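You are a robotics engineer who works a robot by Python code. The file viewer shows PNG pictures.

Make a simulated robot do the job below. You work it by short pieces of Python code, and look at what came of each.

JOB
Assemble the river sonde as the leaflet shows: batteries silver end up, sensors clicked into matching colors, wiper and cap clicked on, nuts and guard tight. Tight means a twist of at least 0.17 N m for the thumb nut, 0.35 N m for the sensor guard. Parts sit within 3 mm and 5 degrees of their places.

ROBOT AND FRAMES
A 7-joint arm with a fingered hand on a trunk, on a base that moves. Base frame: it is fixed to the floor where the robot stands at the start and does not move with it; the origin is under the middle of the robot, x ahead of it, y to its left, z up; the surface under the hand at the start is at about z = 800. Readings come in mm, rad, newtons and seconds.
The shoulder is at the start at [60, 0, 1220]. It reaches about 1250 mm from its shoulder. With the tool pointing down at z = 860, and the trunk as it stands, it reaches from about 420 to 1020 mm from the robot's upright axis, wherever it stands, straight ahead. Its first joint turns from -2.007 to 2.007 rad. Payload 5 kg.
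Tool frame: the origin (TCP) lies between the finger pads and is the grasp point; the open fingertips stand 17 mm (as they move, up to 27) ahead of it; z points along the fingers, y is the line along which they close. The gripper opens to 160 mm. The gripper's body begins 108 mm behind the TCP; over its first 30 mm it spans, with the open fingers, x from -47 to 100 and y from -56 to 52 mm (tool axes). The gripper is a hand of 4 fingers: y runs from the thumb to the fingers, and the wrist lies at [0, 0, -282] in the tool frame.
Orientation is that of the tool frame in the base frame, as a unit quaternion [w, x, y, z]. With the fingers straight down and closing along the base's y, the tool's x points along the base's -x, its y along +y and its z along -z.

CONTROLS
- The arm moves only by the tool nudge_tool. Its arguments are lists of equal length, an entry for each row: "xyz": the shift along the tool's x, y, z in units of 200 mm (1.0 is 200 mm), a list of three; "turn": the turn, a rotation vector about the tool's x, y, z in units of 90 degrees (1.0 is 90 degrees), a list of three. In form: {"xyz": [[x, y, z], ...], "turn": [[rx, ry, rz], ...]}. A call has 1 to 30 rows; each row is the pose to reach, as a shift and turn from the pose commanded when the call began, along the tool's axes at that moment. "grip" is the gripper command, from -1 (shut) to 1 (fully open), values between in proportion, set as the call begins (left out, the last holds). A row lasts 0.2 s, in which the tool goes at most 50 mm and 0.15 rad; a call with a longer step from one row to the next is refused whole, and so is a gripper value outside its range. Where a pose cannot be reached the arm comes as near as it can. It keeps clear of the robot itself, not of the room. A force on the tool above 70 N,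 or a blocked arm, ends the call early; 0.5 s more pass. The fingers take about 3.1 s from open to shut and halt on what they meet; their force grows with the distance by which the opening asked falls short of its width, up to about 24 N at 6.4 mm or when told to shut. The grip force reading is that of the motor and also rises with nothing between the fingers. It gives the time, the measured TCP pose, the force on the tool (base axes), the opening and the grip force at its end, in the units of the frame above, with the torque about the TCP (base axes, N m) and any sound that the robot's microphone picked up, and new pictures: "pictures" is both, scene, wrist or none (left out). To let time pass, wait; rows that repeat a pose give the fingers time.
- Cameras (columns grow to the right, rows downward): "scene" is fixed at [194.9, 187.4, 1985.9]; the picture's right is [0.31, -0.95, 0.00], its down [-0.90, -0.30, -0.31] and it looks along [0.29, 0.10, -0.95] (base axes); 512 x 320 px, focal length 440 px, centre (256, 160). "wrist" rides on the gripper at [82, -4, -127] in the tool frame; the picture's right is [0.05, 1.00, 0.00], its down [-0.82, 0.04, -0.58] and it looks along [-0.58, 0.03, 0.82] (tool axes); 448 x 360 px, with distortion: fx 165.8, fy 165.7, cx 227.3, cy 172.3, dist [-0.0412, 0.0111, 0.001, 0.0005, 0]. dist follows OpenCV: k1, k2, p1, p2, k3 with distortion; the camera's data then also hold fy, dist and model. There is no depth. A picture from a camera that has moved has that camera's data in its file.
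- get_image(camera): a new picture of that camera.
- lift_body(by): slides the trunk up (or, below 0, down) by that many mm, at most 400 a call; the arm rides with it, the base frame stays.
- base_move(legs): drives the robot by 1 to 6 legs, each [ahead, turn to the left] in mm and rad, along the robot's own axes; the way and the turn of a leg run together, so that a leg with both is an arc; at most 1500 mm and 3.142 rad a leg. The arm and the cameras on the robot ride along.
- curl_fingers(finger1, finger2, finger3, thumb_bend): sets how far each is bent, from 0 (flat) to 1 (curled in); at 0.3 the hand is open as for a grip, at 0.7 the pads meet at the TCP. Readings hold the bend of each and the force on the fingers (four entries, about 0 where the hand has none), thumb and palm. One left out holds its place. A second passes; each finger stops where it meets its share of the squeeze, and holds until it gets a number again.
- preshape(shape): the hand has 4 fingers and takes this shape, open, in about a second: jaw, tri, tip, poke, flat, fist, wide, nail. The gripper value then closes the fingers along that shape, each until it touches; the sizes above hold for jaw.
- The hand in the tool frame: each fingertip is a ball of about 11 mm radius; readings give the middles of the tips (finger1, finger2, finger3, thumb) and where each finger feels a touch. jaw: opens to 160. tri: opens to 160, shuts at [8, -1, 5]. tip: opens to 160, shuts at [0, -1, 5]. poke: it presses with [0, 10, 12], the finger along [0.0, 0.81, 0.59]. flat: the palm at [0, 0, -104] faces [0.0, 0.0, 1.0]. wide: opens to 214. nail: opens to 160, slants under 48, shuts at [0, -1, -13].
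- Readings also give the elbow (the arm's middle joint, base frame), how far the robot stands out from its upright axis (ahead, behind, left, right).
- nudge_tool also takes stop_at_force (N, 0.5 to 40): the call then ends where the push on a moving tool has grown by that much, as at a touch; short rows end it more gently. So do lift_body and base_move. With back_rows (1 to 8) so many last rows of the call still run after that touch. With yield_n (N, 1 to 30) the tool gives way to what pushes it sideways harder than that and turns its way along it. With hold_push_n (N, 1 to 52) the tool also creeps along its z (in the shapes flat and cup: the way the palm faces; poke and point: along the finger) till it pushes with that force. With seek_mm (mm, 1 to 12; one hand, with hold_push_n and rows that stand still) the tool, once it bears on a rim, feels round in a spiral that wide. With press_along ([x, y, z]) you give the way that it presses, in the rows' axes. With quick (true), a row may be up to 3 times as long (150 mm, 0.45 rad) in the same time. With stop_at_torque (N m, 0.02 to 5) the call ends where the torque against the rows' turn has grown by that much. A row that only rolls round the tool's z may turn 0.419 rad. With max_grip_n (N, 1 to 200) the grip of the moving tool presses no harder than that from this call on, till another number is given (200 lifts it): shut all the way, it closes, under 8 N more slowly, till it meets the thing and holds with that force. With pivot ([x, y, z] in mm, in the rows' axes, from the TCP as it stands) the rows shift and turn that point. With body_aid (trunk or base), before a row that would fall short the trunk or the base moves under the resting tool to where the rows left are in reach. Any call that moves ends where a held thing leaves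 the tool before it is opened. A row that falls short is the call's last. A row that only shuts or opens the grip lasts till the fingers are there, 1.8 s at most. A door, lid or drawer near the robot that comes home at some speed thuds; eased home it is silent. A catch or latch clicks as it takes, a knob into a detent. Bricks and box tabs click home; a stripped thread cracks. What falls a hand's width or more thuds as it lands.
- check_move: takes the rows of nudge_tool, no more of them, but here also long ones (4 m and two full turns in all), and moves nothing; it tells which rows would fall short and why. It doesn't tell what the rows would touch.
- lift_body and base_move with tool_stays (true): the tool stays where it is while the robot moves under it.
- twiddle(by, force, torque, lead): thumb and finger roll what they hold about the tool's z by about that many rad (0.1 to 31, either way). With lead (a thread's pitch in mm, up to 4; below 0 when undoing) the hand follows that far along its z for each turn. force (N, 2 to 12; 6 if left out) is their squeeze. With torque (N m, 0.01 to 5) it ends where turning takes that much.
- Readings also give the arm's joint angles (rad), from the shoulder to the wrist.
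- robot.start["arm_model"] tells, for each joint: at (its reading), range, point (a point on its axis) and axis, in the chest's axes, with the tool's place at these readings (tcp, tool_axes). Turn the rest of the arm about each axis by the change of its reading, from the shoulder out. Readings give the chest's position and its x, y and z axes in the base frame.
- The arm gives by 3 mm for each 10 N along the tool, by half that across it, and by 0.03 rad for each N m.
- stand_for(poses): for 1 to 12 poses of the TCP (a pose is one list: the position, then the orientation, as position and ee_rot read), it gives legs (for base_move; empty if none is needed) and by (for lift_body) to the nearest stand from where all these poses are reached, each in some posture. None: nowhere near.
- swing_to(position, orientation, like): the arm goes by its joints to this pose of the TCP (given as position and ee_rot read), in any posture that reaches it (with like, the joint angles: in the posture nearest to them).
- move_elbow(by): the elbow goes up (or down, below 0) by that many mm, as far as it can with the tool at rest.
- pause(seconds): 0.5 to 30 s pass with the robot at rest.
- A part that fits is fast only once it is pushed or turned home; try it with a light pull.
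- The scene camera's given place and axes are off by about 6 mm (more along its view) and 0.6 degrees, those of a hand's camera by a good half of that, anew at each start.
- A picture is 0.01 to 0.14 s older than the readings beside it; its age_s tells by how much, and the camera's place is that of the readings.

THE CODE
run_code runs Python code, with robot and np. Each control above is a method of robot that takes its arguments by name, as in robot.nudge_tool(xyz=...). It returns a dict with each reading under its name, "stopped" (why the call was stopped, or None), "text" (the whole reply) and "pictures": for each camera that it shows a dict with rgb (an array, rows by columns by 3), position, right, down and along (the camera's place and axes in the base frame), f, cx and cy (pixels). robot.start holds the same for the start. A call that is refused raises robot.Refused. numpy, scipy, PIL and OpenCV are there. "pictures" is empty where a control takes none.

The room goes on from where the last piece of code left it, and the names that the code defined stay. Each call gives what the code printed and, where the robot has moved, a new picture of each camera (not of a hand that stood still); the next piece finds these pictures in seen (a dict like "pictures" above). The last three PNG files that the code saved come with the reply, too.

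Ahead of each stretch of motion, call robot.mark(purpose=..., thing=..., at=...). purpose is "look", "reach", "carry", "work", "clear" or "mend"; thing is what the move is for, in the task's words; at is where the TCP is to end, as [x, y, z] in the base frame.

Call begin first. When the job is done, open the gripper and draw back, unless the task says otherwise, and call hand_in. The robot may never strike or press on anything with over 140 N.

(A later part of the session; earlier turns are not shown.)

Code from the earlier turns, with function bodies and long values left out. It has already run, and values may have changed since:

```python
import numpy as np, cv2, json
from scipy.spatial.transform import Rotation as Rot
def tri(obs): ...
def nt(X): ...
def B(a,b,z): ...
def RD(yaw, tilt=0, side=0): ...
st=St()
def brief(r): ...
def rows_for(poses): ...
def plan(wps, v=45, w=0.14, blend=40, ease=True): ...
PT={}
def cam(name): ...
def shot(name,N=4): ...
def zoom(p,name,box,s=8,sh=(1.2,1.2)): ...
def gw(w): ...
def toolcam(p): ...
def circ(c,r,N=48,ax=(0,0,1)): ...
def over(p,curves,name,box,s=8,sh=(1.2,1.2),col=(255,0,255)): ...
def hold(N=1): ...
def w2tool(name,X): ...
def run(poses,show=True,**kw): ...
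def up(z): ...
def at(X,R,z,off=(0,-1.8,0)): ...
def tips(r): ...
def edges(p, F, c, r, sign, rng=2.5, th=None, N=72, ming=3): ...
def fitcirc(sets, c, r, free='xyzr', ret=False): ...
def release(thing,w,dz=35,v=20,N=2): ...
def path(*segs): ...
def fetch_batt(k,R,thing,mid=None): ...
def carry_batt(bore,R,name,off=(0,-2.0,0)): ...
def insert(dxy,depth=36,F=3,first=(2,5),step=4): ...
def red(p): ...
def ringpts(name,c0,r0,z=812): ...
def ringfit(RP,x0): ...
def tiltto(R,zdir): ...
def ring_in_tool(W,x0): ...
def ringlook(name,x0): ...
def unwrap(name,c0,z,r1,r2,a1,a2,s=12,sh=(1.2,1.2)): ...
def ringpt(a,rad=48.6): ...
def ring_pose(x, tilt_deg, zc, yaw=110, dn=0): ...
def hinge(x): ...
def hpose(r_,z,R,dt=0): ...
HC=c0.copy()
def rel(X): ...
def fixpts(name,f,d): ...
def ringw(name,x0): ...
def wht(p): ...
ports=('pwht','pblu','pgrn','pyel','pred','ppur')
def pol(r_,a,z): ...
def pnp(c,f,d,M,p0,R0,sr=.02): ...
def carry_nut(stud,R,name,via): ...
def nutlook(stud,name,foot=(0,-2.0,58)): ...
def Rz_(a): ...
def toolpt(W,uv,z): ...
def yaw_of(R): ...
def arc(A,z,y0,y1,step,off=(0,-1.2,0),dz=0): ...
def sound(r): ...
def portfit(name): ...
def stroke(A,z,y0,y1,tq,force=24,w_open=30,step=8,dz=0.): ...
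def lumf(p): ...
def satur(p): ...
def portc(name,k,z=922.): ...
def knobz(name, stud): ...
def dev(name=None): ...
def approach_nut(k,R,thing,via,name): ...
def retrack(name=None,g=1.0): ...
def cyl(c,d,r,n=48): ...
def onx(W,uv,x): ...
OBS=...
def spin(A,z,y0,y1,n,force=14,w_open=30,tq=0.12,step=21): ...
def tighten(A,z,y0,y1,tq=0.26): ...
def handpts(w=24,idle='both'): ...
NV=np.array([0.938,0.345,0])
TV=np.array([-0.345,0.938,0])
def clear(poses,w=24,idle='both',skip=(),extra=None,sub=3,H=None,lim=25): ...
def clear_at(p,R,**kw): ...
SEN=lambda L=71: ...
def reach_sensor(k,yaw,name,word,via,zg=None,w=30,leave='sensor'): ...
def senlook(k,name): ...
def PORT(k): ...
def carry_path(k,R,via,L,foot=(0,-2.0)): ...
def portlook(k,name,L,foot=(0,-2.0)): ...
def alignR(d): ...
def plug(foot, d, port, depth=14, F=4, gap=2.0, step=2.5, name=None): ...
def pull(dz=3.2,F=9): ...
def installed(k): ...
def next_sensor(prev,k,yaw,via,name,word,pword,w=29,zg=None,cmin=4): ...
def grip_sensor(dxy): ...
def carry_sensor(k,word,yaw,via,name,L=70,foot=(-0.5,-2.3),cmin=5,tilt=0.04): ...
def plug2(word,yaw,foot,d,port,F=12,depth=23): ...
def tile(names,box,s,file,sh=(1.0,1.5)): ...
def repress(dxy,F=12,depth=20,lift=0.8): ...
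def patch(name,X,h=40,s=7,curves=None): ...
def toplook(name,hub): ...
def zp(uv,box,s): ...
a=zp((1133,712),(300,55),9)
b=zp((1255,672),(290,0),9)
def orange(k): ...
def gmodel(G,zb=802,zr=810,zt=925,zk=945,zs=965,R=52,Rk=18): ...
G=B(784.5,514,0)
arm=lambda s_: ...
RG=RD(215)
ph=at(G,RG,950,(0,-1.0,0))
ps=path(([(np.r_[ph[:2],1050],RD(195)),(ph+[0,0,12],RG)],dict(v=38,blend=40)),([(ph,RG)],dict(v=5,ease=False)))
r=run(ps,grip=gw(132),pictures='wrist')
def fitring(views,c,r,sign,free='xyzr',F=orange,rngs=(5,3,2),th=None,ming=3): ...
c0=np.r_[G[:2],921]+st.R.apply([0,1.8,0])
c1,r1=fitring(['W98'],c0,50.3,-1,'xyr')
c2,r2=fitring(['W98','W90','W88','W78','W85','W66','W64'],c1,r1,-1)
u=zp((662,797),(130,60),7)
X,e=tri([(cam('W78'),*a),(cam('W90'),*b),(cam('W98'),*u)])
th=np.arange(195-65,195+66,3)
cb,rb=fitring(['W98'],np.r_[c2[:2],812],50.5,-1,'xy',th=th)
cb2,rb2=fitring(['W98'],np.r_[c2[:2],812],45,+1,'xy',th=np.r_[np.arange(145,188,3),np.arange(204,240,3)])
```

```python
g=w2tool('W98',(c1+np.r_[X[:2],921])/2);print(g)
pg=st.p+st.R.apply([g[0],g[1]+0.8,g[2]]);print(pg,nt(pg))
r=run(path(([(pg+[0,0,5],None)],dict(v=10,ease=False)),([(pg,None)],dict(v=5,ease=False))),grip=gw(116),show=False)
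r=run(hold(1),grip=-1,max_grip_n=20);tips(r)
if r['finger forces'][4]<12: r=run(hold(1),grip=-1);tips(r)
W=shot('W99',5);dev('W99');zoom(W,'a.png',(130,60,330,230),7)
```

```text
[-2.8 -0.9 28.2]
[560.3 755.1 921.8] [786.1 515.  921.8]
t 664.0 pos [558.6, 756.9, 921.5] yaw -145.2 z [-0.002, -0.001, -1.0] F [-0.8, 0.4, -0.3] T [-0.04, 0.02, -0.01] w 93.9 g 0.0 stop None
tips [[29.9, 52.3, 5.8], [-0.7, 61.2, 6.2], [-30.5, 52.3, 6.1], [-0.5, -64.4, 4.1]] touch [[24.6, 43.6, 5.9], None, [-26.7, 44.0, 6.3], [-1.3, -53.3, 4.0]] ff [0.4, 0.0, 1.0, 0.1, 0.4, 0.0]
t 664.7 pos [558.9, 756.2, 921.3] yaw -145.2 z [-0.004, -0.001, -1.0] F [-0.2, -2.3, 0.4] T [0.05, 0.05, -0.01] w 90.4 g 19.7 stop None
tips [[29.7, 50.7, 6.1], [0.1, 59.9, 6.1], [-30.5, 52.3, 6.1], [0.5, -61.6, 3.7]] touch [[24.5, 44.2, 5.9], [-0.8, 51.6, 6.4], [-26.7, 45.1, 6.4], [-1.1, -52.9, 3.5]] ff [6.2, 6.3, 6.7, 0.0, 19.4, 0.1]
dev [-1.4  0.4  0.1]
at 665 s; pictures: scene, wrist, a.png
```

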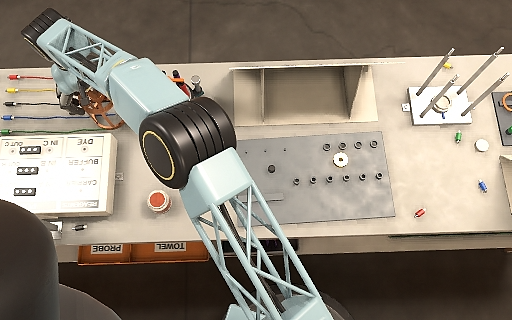

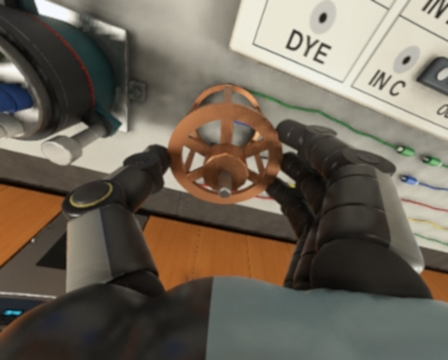

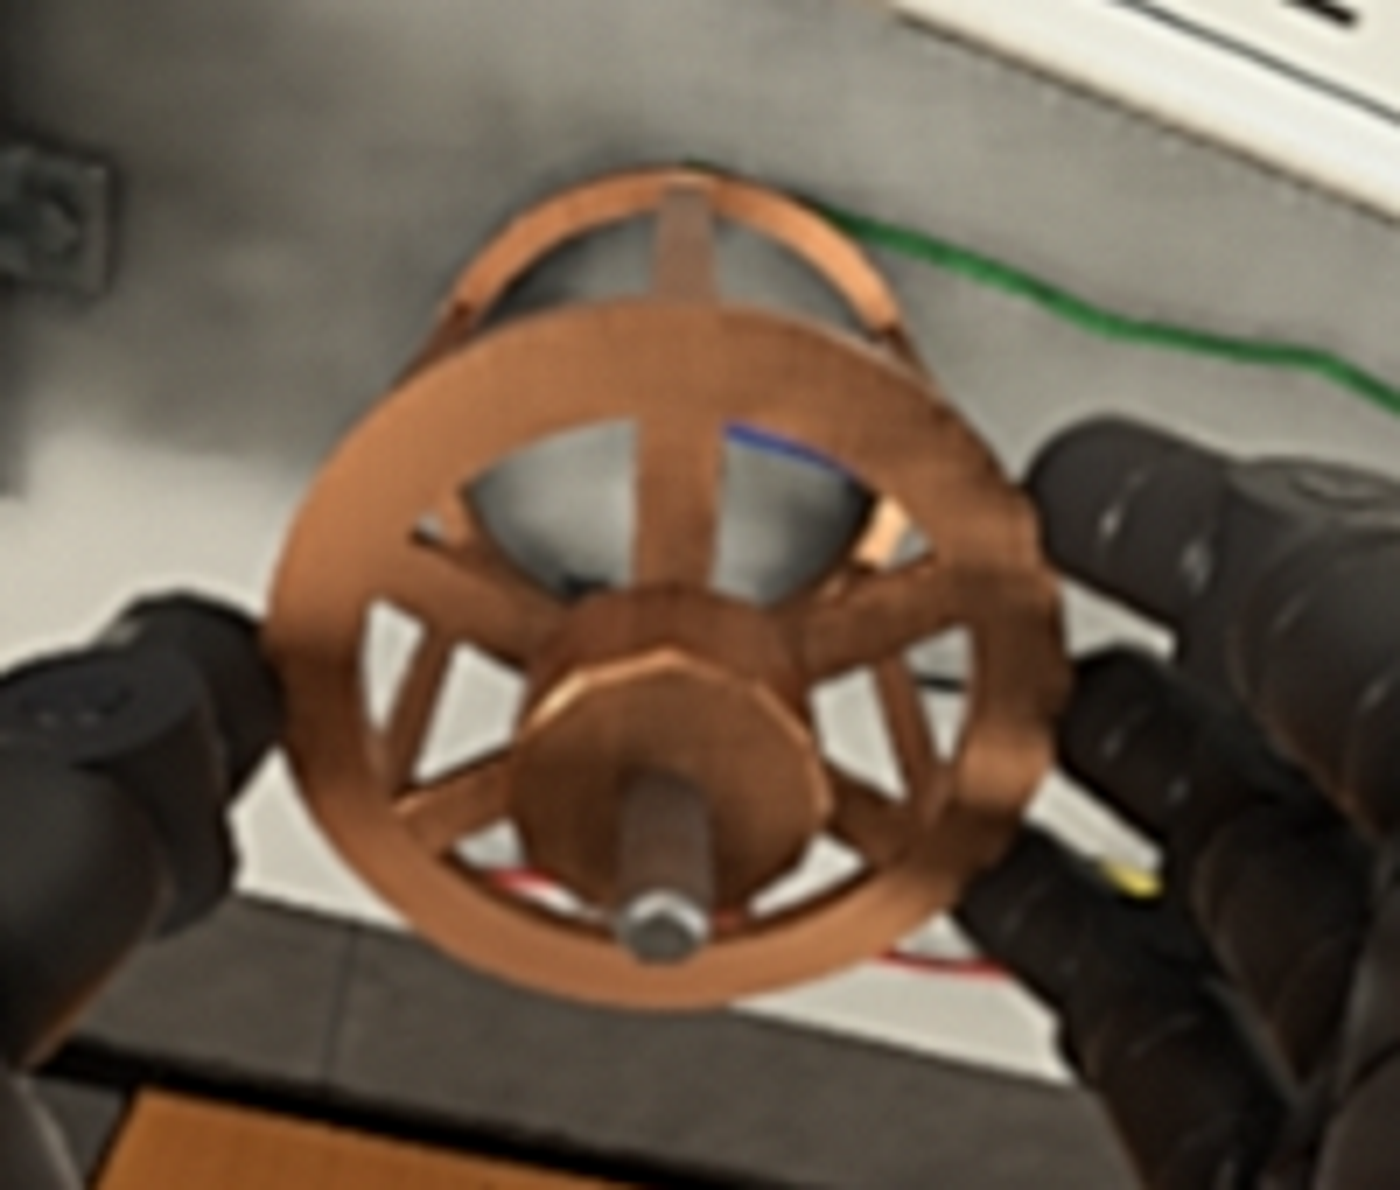

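```python
GB=np.array([-1.0,-0.6,119.4]);RS=RD(325)
ph=np.r_[HC[:2],1007.3+7]-RS.apply(GB)
ps=path(([(up(935),None)],dict(v=8,ease=False)),([(up(1148),RD(275)),(np.r_[ph[:2],1152],RS),(ph+[0,0,6],RS)],dict(v=32,w=0.14,blend=25)),([(ph,RS)],dict(v=4,ease=False)))
GRD=np.array([[50*np.cos(a_)-1,50*np.sin(a_),z,3] for a_ in np.radians(np.arange(0,360,20)) for z in (60,117)])
print(len(ps));c=clear(ps,None,H=GRD,skip=('guard','mat'),lim=20)
xyz,turn=rows_for(ps);print(robot.check_move(xyz=xyz,turn=turn)['text'])
print([l for l in st.r['text'].split('\n') if 'allow' in l or 'joint angles' in l])
```

```text
20
clear {'wiper': (8.4, 20, [-10, -49, 117])}
every row is in reach
fingertips at the last pose, as now bent (base frame): [[620.0, 503.0, 1127.0], [590.0, 513.0, 1127.0], [570.0, 536.0, 1128.0], [660.0, 613.0, 1129.0]]
['joint angles: [-0.796, 1.216, 0.478, 0.869, -0.49, 1.148, -0.988]', "joints allow a turn about the tool's z of: [4.363, -2.094]"]
at 665 s; pictures: scene, wrist
```

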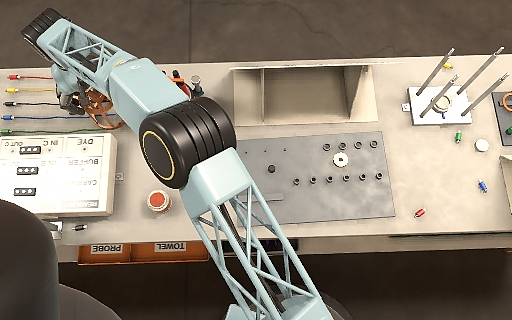

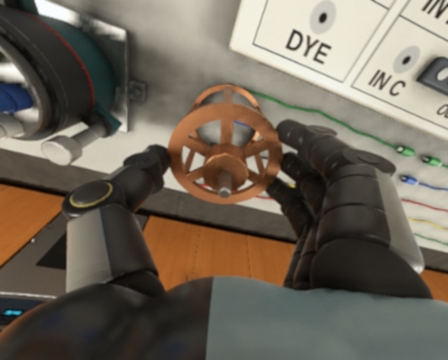

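```python
RS=RD(312);ph=np.r_[HC[:2],1007.3+7]-RS.apply(GB)
ps=path(([(up(935),None)],dict(v=8,ease=False)),([(up(1148),RD(268)),(np.r_[ph[:2],1152],RS),(ph+[0,0,6],RS)],dict(v=32,w=0.14,blend=25)),([(ph,RS)],dict(v=4,ease=False)))
robot.mark(purpose='carry',thing='sensor guard',at=np.r_[ph[:2],1026].tolist())
r=run(ps,pictures='wrist');tips(r)
W=shot('W100',6);dev('W100');print(w2tool('W100',np.r_[HC[:2],1007]))
def gtool(c,cb): return [circ(np.r_[c,0],52),circ(np.r_[c,-20],18),circ(np.r_[c,-40],4.3),circ(np.r_[cb,107],52),circ(np.r_[cb,107],46)]
over(toolcam(W),gtool((-1,-0.6),(-1,-0.6)),'a.png',(160,70,295,210),9)
over(cam('W100'),[circ(PORT(q[1:])+[0,0,66.5],6.8) for q in ports]+[circ(np.r_[HC[:2],1007.3],9),circ(np.r_[HC[:2],909.5],45),circ(np.r_[HC[:2],903],51.5)]+[circ(np.r_[PT[k][:2],927],12) for k in ('sN','sFP','sFM')],'b.png',(160,40,295,180),9)
```

```text
t 668.9 pos [624.7, 563.4, 1133.5] yaw -48.2 z [-0.005, -0.006, -1.0] F [0.7, 0.7, -2.7] T [-0.03, 0.05, -0.02] w 90.0 g 20.0 stop None
tips [[29.8, 49.6, 5.4], [-0.2, 58.5, 6.1], [-30.5, 52.3, 6.1], [0.5, -61.6, 3.7]] touch [[25.1, 43.5, 5.8], [-0.7, 51.0, 6.8], [-27.5, 43.8, 5.3], [-1.0, -52.3, 3.7]] ff [6.5, 6.5, 7.4, 0.0, 19.5, 0.1]
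dev [-0.3  1.6 -0.5]
[ -0.1  -1.3 126. ]
at 669 s; pictures: scene, wrist, a.png, b.png
```

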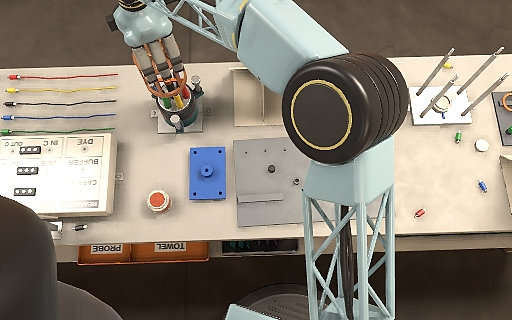

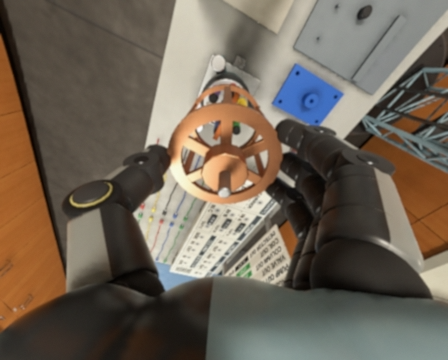

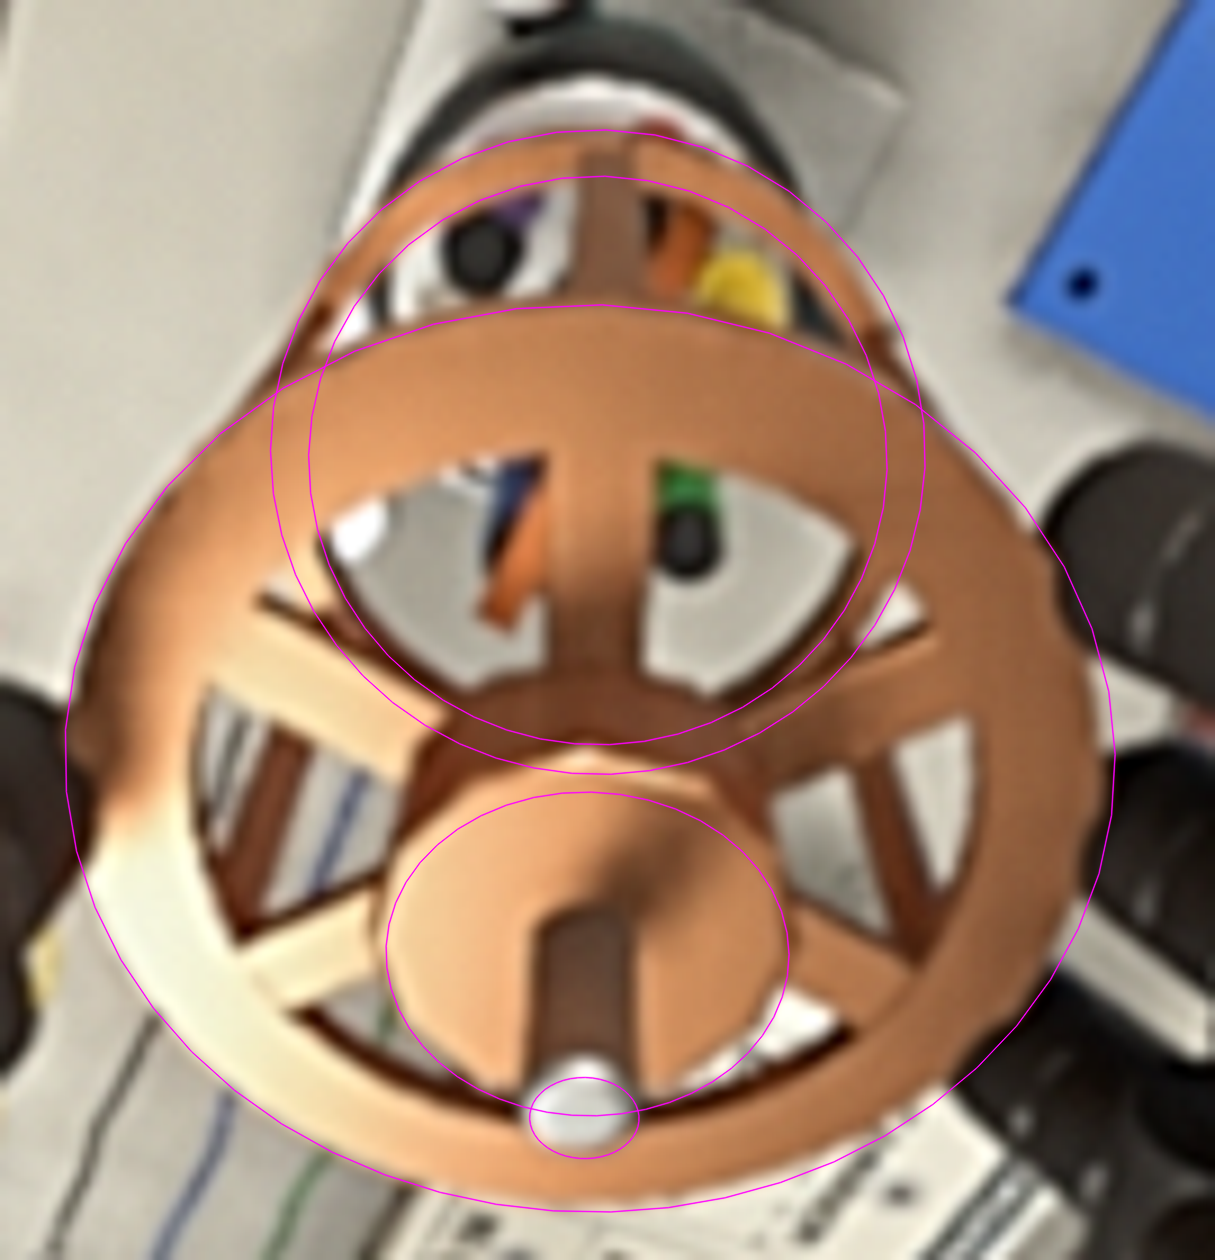

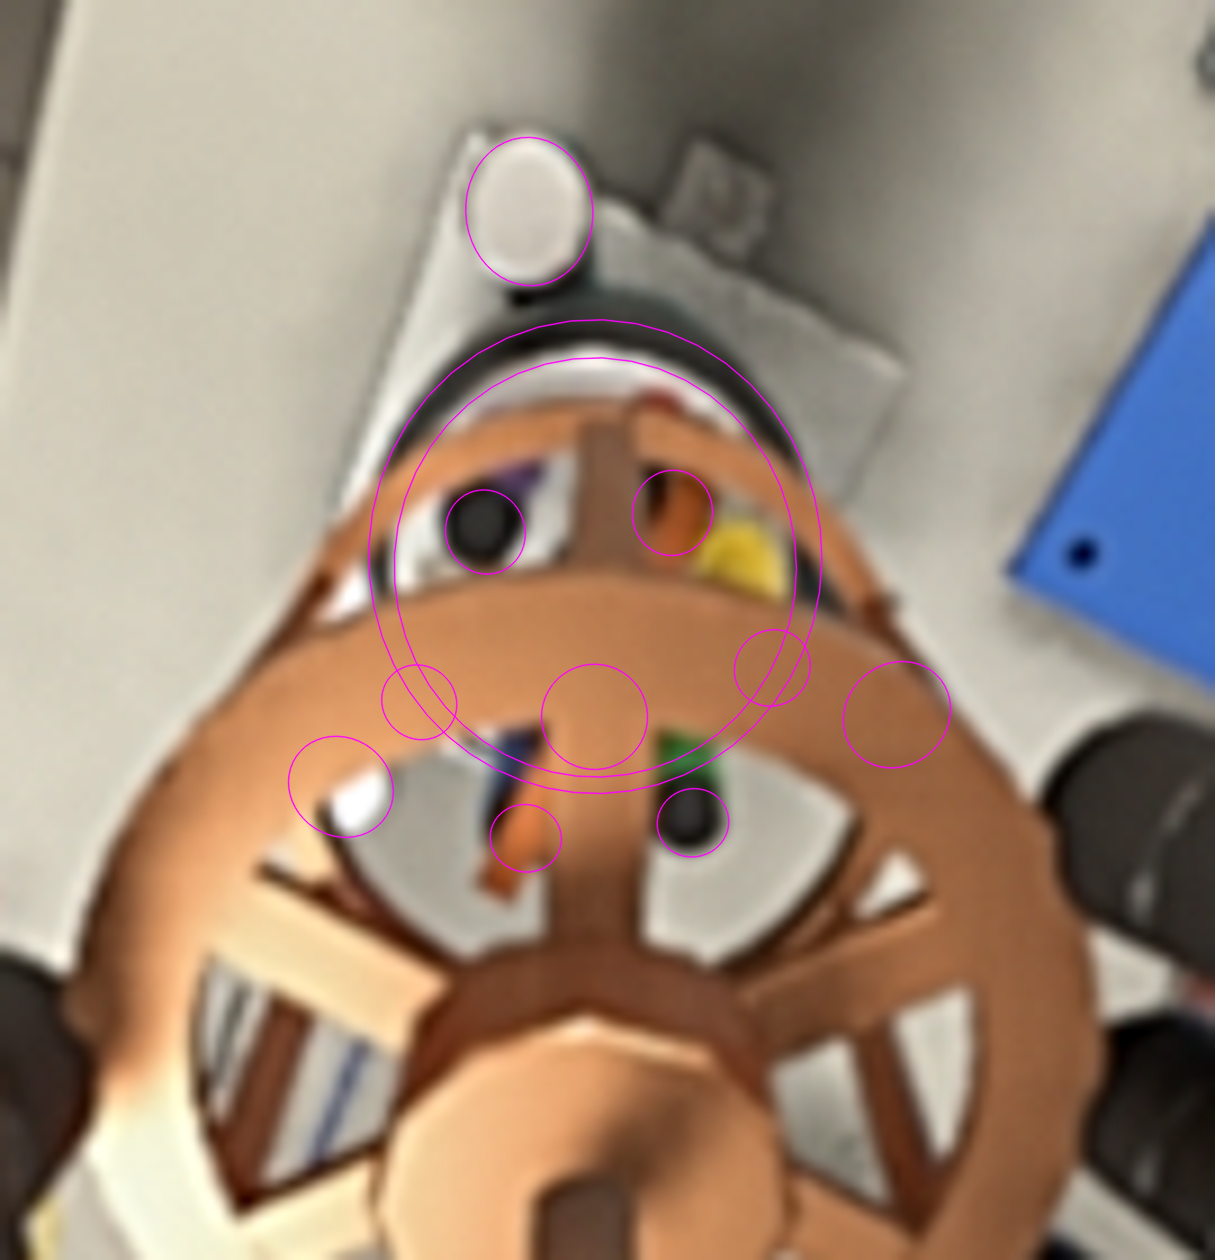

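```python
retrack('W100',0.7)
GB=np.array([-0.6,-0.8,119.4]);RS=RD(312)
pose=lambda zb:(np.r_[HC[:2],zb]-RS.apply(GB),RS)
r=run([pose(z) for z in (1012,1007,999,988,974,960,946,932,922,917,914)],stop_at_force=5,pictures='wrist');tips(r)
W=shot('W101',8);dev('W101');print(w2tool('W101',np.r_[HC[:2],909.5]))
over(cam('W101'),[circ(PORT(q[1:])+[0,0,66.5],6.8) for q in ports]+[circ(np.r_[HC[:2],909.5],45),circ(np.r_[HC[:2],903],51.5)]+[circ(np.r_[PT[k][:2],927],12) for k in ('sN','sFP','sFM')],'b.png',(160,50,295,160),10)
zoom(W,'a.png',(185,60,270,125),16)
```

```text
dev [-0.3  1.6 -0.5]
rot dev [-0.37, 0.29, -0.16]
t 673.5 pos [624.7, 562.1, 1032.9] yaw -47.6 z [0.002, -0.001, -1.0] F [0.0, 0.1, -2.6] T [-0.04, -0.02, 0.0] w 90.2 g 19.5 stop None
tips [[30.2, 49.8, 7.5], [-0.2, 58.5, 6.1], [-30.5, 52.3, 6.1], [0.5, -61.6, 3.7]] touch [[25.2, 44.5, 6.5], [-1.2, 51.0, 5.9], [-27.4, 43.6, 5.8], [-2.5, -53.3, 4.3]] ff [6.5, 6.4, 7.5, 0.0, 19.4, 0.0]
dev [ 0.7  0.4 -0.3]
[ -1.8  -0.1 123.6]
at 674 s; pictures: scene, wrist, b.png, a.png
```

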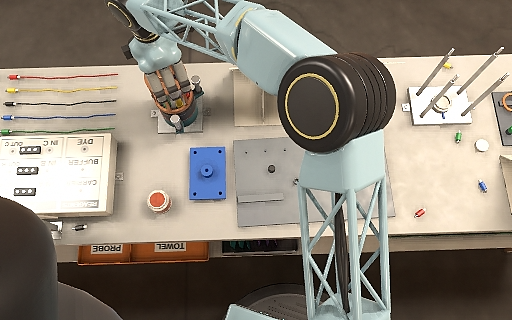

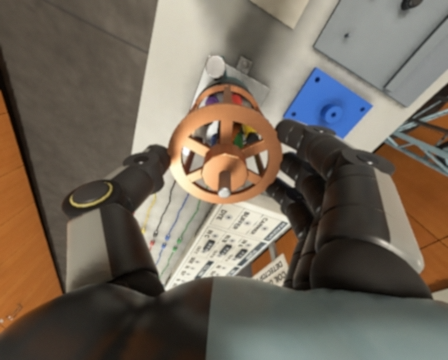

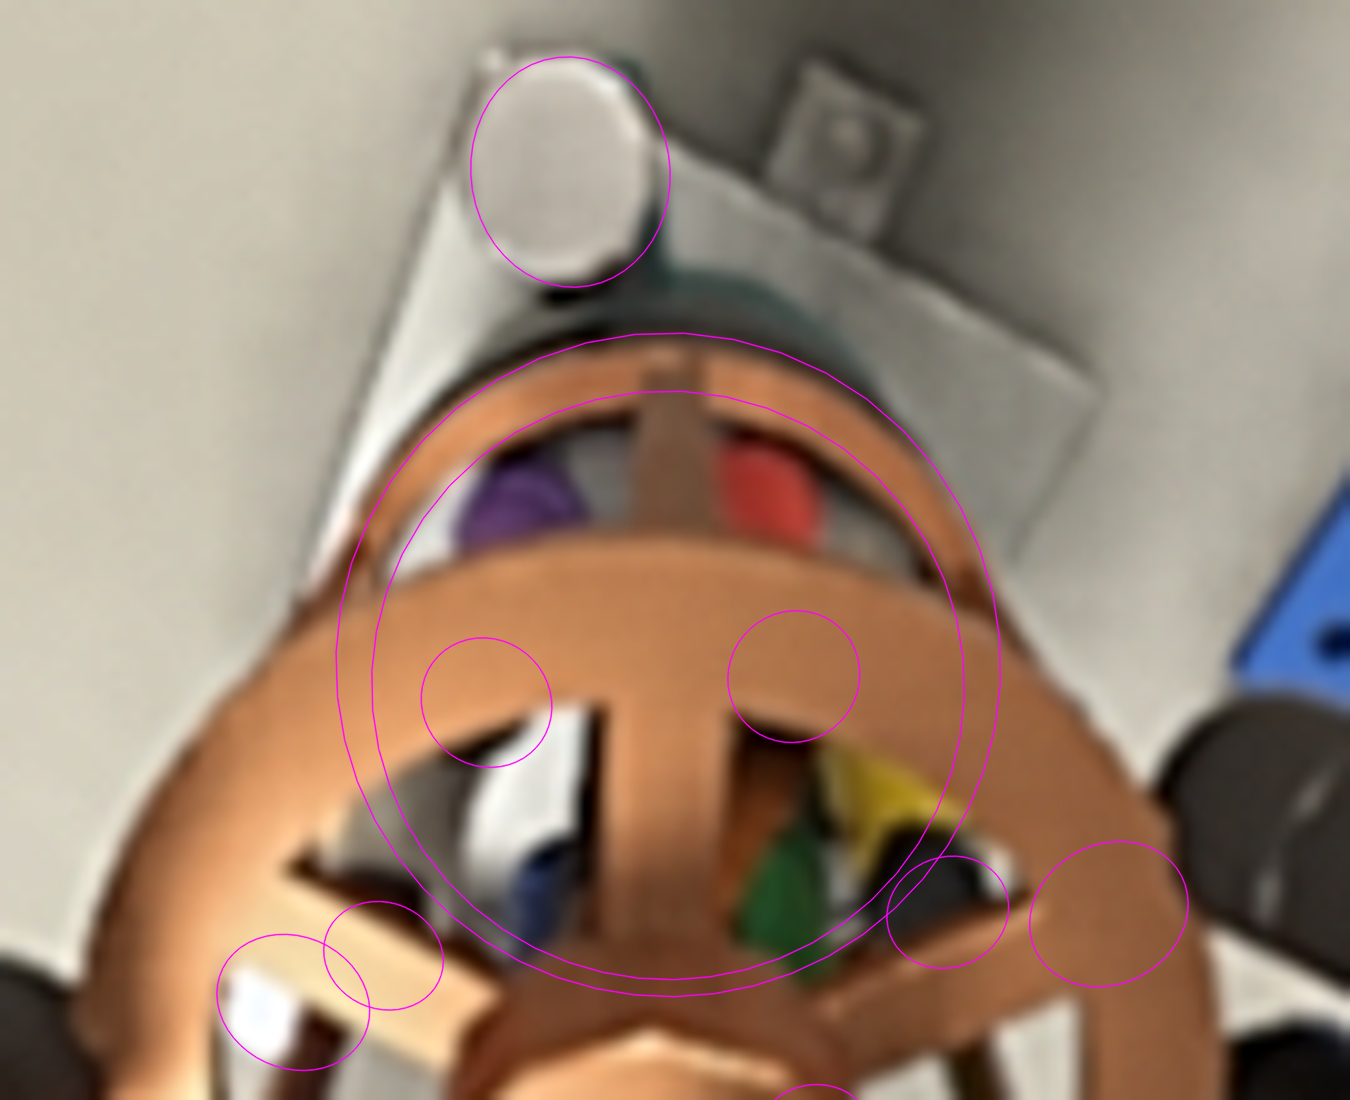

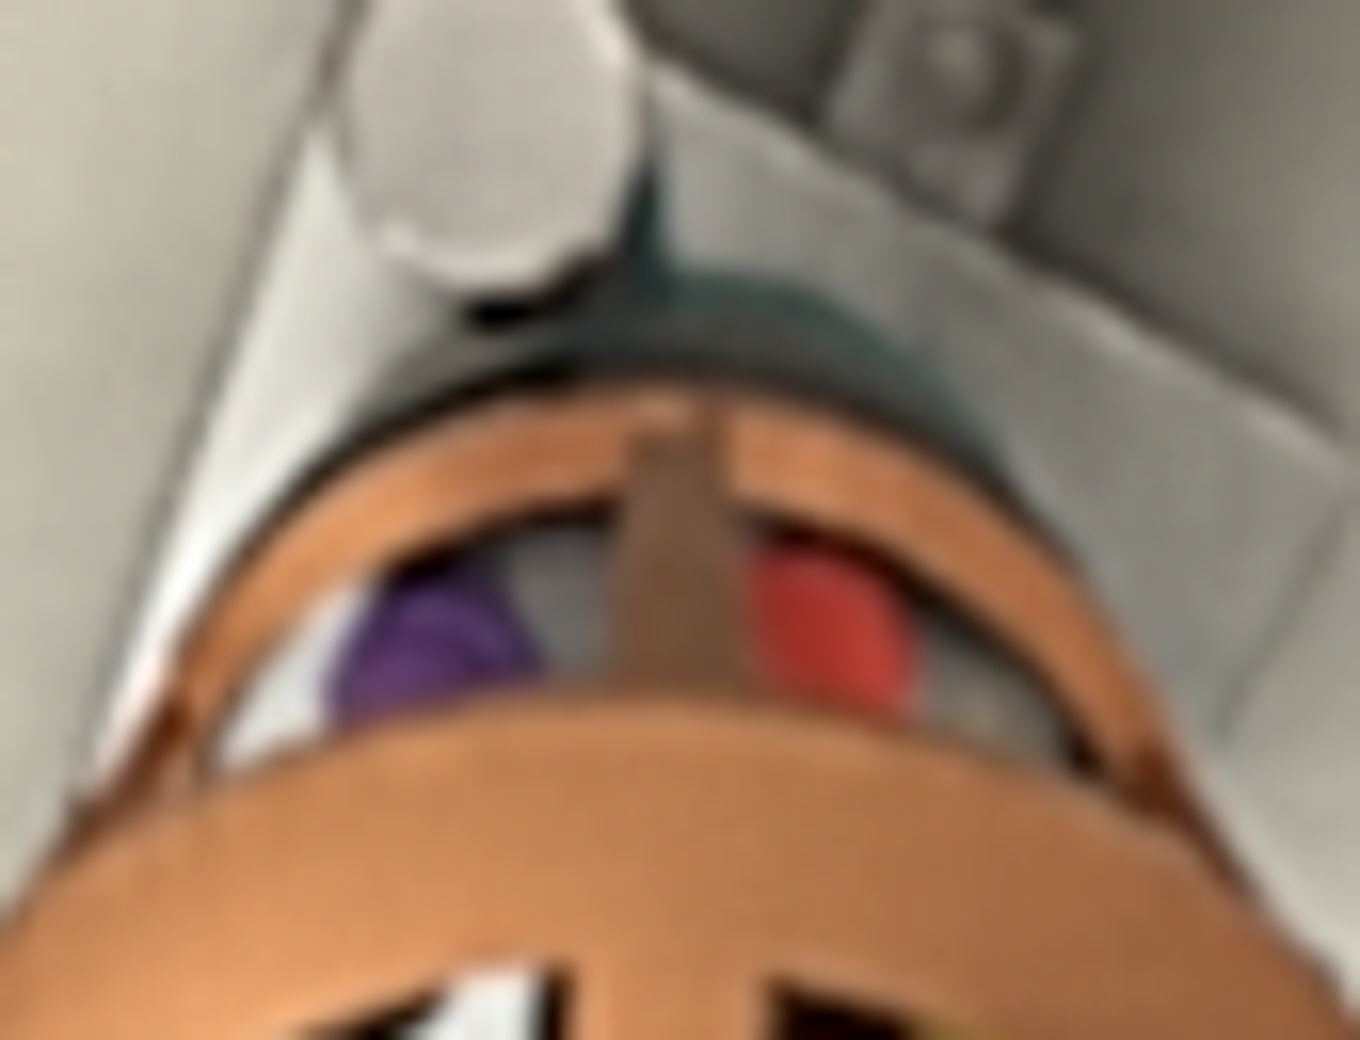

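```python
p=st.p+st.R.apply([-0.6,-0.2,0])
r=run([(p-[0,0,z],st.R) for z in (1,2.5,4,5.5,7,8.5,10,11.5,13,14.5,16)],stop_at_force=6,pictures='wrist');tips(r);print(sound(r))
W=shot('W102',8);dev('W102');print(w2tool('W102',np.r_[HC[:2],909.5]))
tile(['W101','W102'],(185,60,270,125),10,'a.png')
```

```text
t 675.8 pos [625.6, 559.2, 1027.2] yaw -47.8 z [-0.001, 0.003, -1.0] F [3.5, -1.9, -1.5] T [-0.08, 0.07, 0.03] w 89.9 g 19.6 stop stopped in row 9: the force on the tool changed by as much as was asked; the commanded pose now lies on the row's line, as far along as the tool got
tips [[30.2, 50.3, 6.2], [-0.2, 58.5, 6.1], [-30.4, 50.8, 6.1], [0.5, -61.6, 3.7]] touch [[25.1, 44.4, 5.3], [-0.6, 50.8, 6.3], [-27.0, 44.3, 6.6], [-1.9, -53.6, 3.8]] ff [7.5, 6.8, 7.4, 0.0, 20.9, 0.0]
[]
dev [ 1.4 -2.2 -1. ]
[ -2.4  -1.3 116.2]
at 676 s; pictures: scene, wrist, a.png
```

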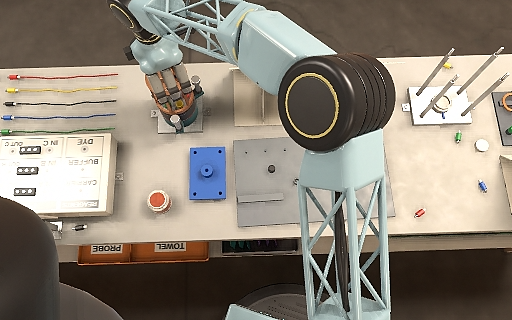

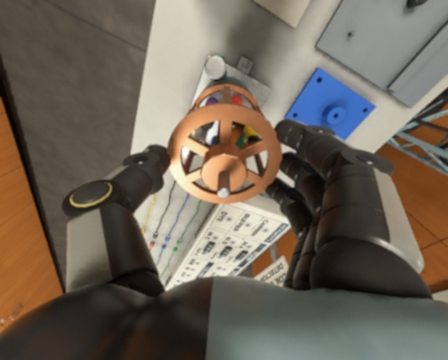

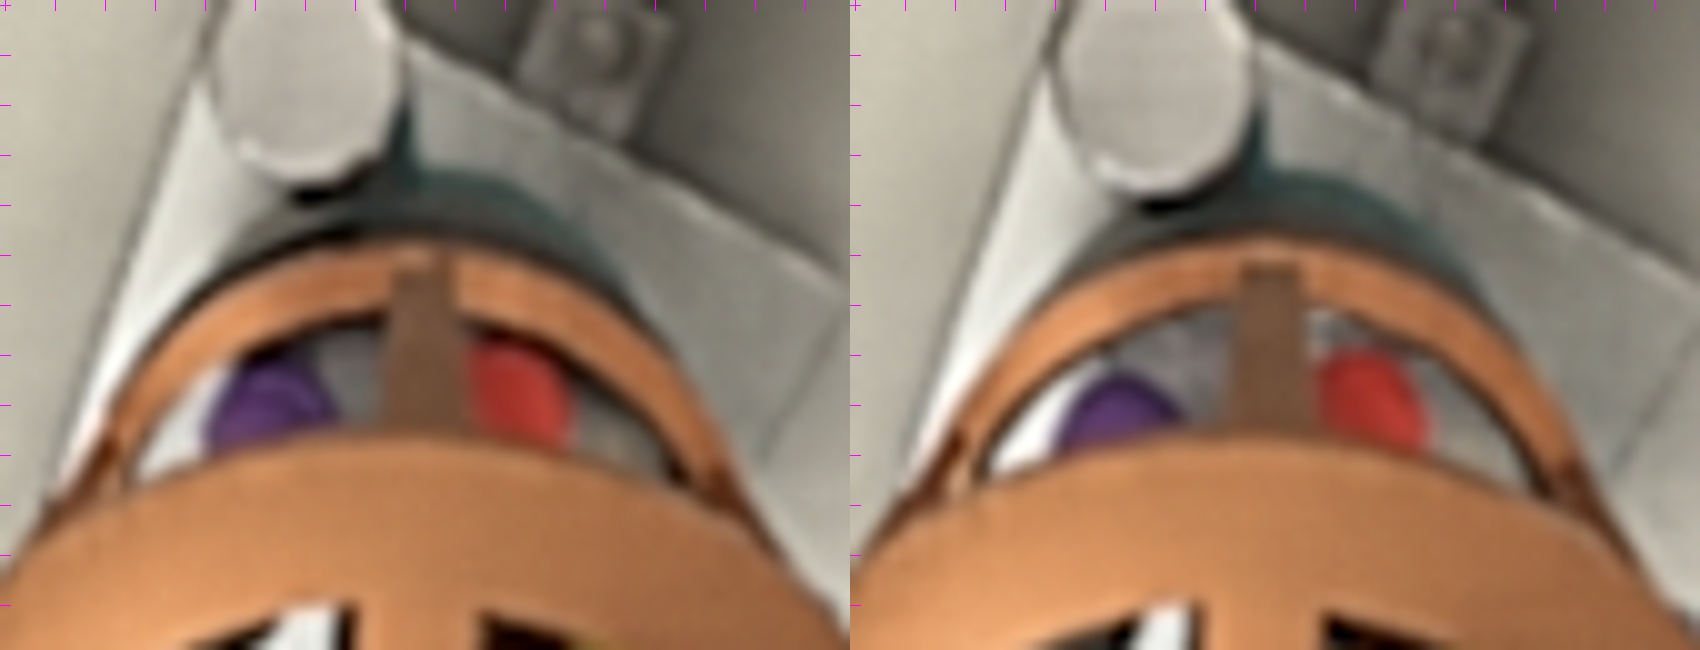

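```python
robot.mark(purpose='work',thing='sensor guard',at=up(1022).tolist())
def screw(deg,piv,step=15,push=4,tq=0.3,shift=(0,0,0),dz=0.):
    A_=st.p+st.R.apply(piv);R0=st.R;N=int(np.ceil(deg/step));ps=[]
    for i in range(1,N+1):
        R=Rot.from_rotvec([0,0,-np.radians(deg*i/N)])*R0
        ps.append((A_+np.array(shift,float)*min(1,i/2)-R.apply(piv)-[0,0,dz*i/N],R))
    kw=dict(stop_at_torque=tq)
    if push: kw['hold_push_n']=push
    r=run(ps,pictures='wrist',**kw);tips(r);print(sound(r),r['text'].split('\n')[-1]);return r
r=screw(90,(-0.9,-0.9,0),shift=(0.4,-0.4,0))
W=shot('W103',6);tile(['W102','W103'],(175,55,280,130),8,'a.png')
```

```text
t 677.8 pos [623.4, 561.9, 1025.0] yaw -138.2 z [-0.003, 0.001, -1.0] F [0.1, -1.4, 0.4] T [-0.01, 0.0, 0.07] w 89.9 g 19.9 stop None
tips [[29.7, 49.3, 7.0], [-0.2, 58.5, 6.1], [-30.4, 50.8, 6.1], [0.5, -61.6, 3.7]] touch [[25.5, 42.6, 5.6], [-1.6, 50.2, 6.7], [-26.2, 44.2, 6.4], [-1.7, -52.8, 4.1]] ff [6.9, 6.4, 7.4, 0.0, 20.0, 0.1]
[] stops so far: 1, the hardest at 112 N
at 678 s; pictures: scene, wrist, a.png
```

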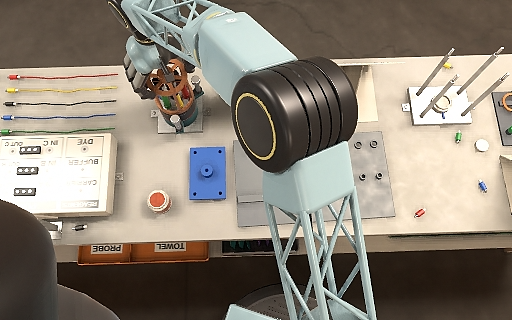

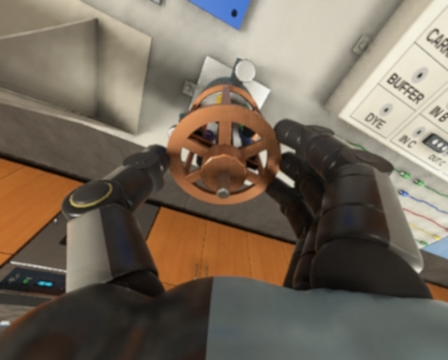

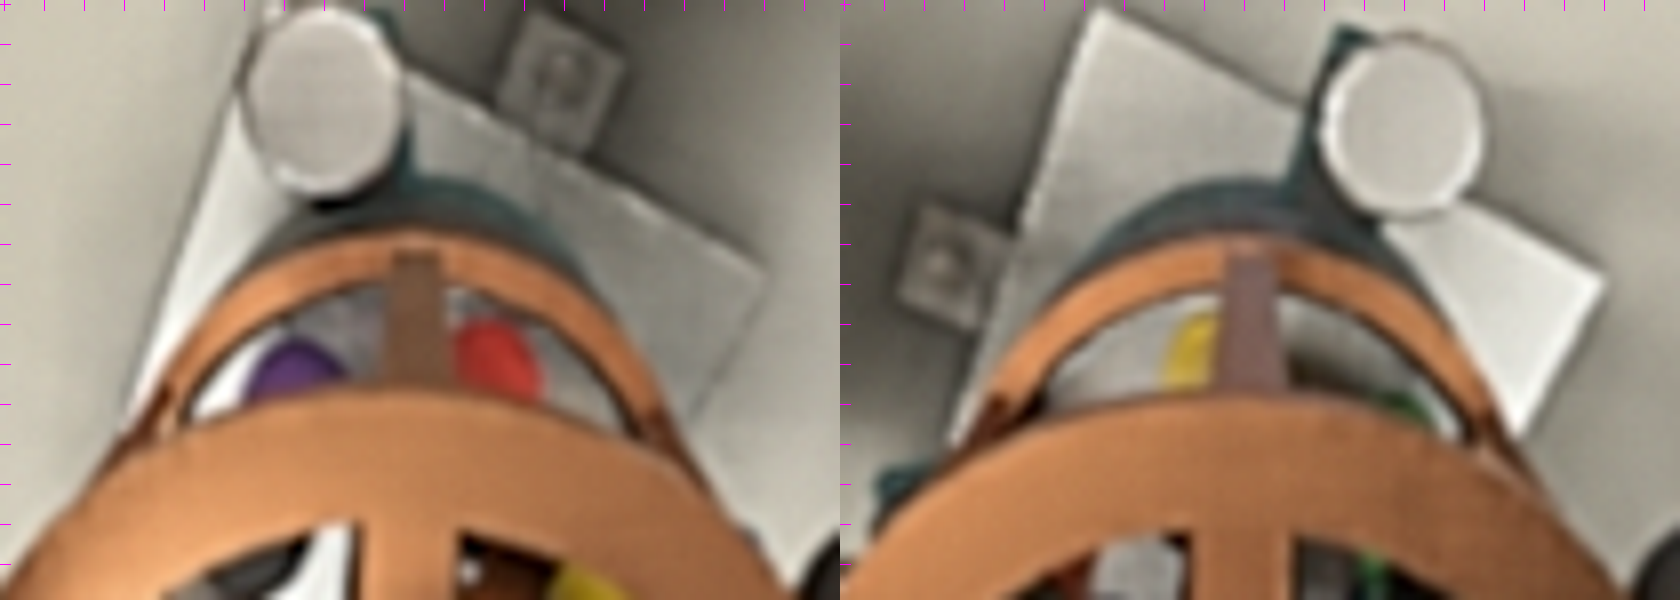

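```python
print([l for l in st.r['text'].split('\n') if 'allow' in l or 'joint angles' in l])
r=screw(260,(-0.9,-0.9,0),step=10,tq=0.18,shift=(0,-0.3,0))
W=shot('W104',6);tile(['W103','W104'],(175,55,280,130),8,'a.png')
```

```text
['joint angles: [-0.497, 0.867, 0.475, 1.361, -0.419, 1.014, -1.248]', "joints allow a turn about the tool's z of: [5.061, -2.094]"]
Traceback (most recent call last):
  File "code169", line 2, in <module>
    r=screw(260,(-0.9,-0.9,0),step=10,tq=0.18,shift=(0,-0.3,0))
  File "code168", line 9, in screw
    r=run(ps,pictures='wrist',**kw);tips(r);print(sound(r),r['text'].split('\n')[-1]);return r
  File "code24", line 14, in run
    r=robot.nudge_tool(xyz=xyz,turn=turn,**k); st.r=r; LOG.append(r)
Refused: row 1 steps farther than a row can; nothing moved
at 682 s; pictures: scene, wrist
```

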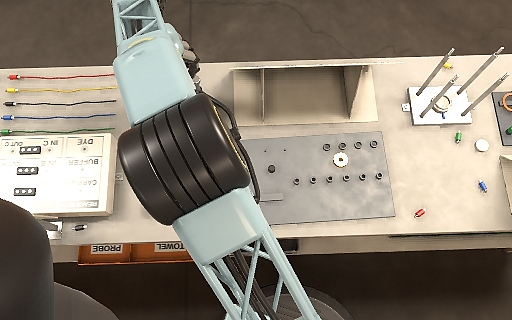

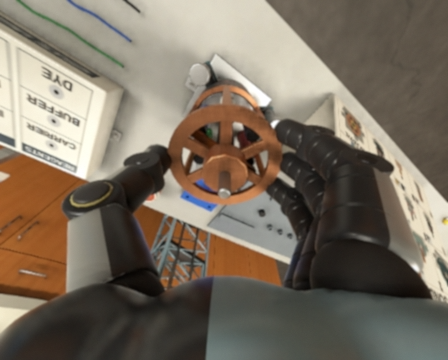

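```python
r=st.r;brief(r);tips(r);print(sound(r),[l for l in st.r['text'].split('\n') if 'allow' in l or 'joint angles' in l])
W=shot('W104',6);tile(['W103','W104'],(175,55,280,130),8,'a.png');print(w2tool('W104',np.r_[HC[:2],909.5]))
```

```text
t 681.6 pos [627.3, 562.6, 1023.6] yaw 51.8 z [0.004, 0.002, -1.0] F [4.4, 3.2, 1.1] T [-0.1, -0.13, 0.06] w 89.8 g 19.6 stop None
tips [[29.7, 49.3, 7.0], [-0.2, 58.5, 6.1], [-30.4, 51.7, 6.0], [0.5, -61.2, 3.4]] touch [[25.5, 44.1, 6.8], [-0.6, 51.5, 5.6], [-27.2, 44.7, 5.6], [-2.8, -51.9, 3.9]] ff [8.2, 7.1, 8.2, 0.1, 20.0, 0.0]
[] ['joint angles: [-0.904, 0.829, -0.208, 1.356, 0.183, 0.97, 1.33]', "joints allow a turn about the tool's z of: [2.094, -5.061]"]
[ -3.   -1.6 114.6]
at 682 s; pictures: a.png
```

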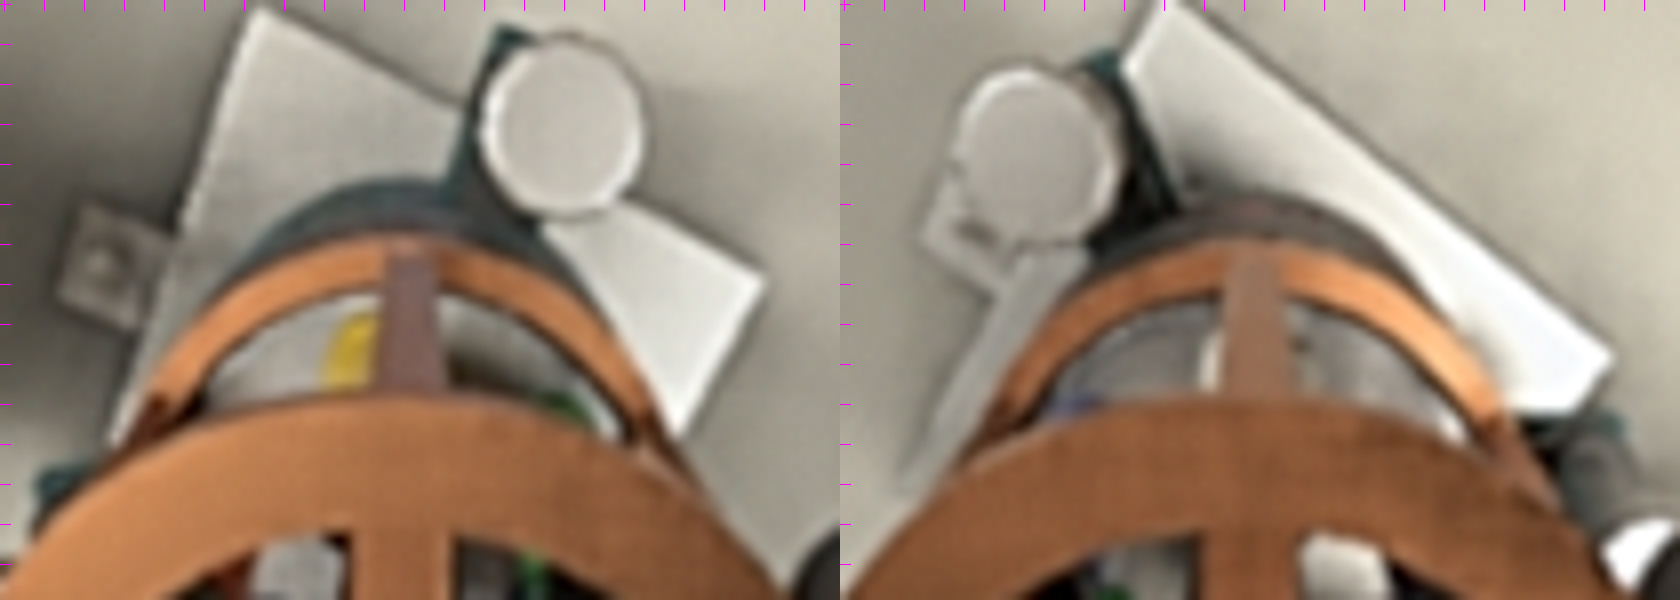

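```python
r=screw(104,(-1.2,-0.9,0),step=8,tq=0.2,shift=(0.5,0.3,0))
W=shot('W105',6);tile(['W104','W105'],(175,55,280,130),8,'a.png');print(w2tool('W105',np.r_[HC[:2],909.5]))
```

```text
t 684.6 pos [626.4, 559.4, 1022.8] yaw -52.0 z [0.005, -0.009, -1.0] F [4.9, -0.7, 0.3] T [-0.01, 0.06, 0.02] w 89.7 g 20.6 stop None
tips [[29.7, 49.3, 7.0], [-0.2, 58.5, 6.1], [-30.4, 51.7, 6.0], [0.5, -61.2, 3.4]] touch [[24.1, 42.9, 5.7], [-1.8, 51.8, 6.2], [-27.7, 44.8, 5.7], [-2.5, -52.9, 3.9]] ff [7.4, 6.1, 7.7, 0.0, 21.6, 0.0]
[] stops so far: 1, the hardest at 112 N
[ -3.6   0.8 113.3]
at 685 s; pictures: scene, wrist, a.png
```

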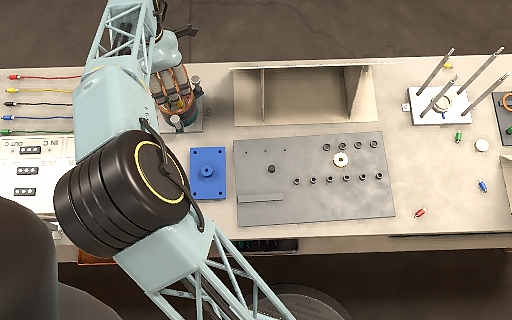

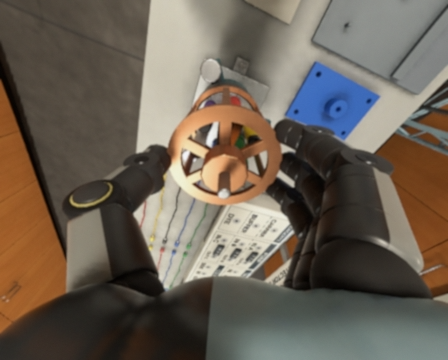

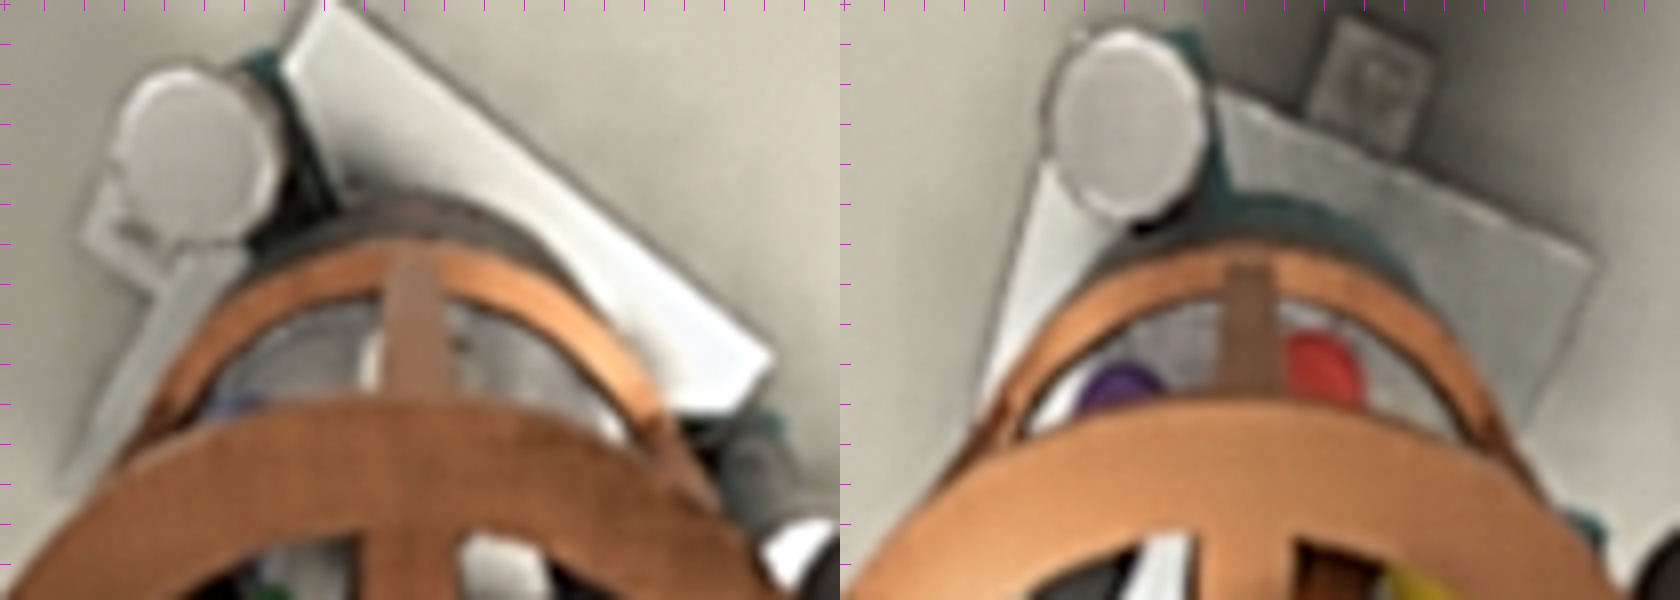

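```python
def rollto(A_,z,y0,y1,step=22,off=(0,-0.8,0)): return arc(A_,z,y0,y1,step,off=off)
zc=1022.5
p1=(at(HC,RD(-52),zc,(0,-0.8,0)),RD(-52))
r=run(hold(2)+[p1],grip=gw(122),show=False)
r=run(rollto(HC,zc,-52,188),pictures='wrist');tips(r)
W=shot('W106',6);dev('W106');print(w2tool('W106',np.r_[HC[:2],1022]))
def gfit(name,z):
    c,r_=fitring([name],np.r_[HC[:2],z],50.7,-1,'xyr');c2,r2=fitring([name],c,50.7,-1,'xyz');return c,c2
c,c2=gfit('W106',1021)
over(cam('W106'),[circ(np.r_[HC[:2],1021],50.7),circ(np.r_[HC[:2],903],51.5),circ(np.r_[HC[:2],1061],4.3)]+[circ(np.r_[PT[k][:2],927],12) for k in ('sN','sFP','sFM')],'b.png',(160,50,295,210),8)
```

```text
t 690.0 pos [622.4, 563.1, 1021.6] yaw -171.4 z [-0.002, 0.002, -1.0] F [0.2, 0.4, 0.2] T [0.0, 0.01, -0.04] w 122.5 g 0.0 stop None
tips [[29.8, 70.9, 7.7], [-0.3, 70.6, 6.3], [-30.3, 71.3, 7.3], [-0.4, -73.7, 3.8]] touch None ff [0.0, 0.1, 0.0, 0.0, 0.0, 0.0]
dev [-1.9  0.4 -1.4]
[-1.8 -1.2 -1.2]
[ 782.2  308.8 1021. ] 52.3 0.27 72
[ 779.6  309.3 1024.9] 50.7 0.25 71
at 690 s; pictures: scene, wrist, b.png
```

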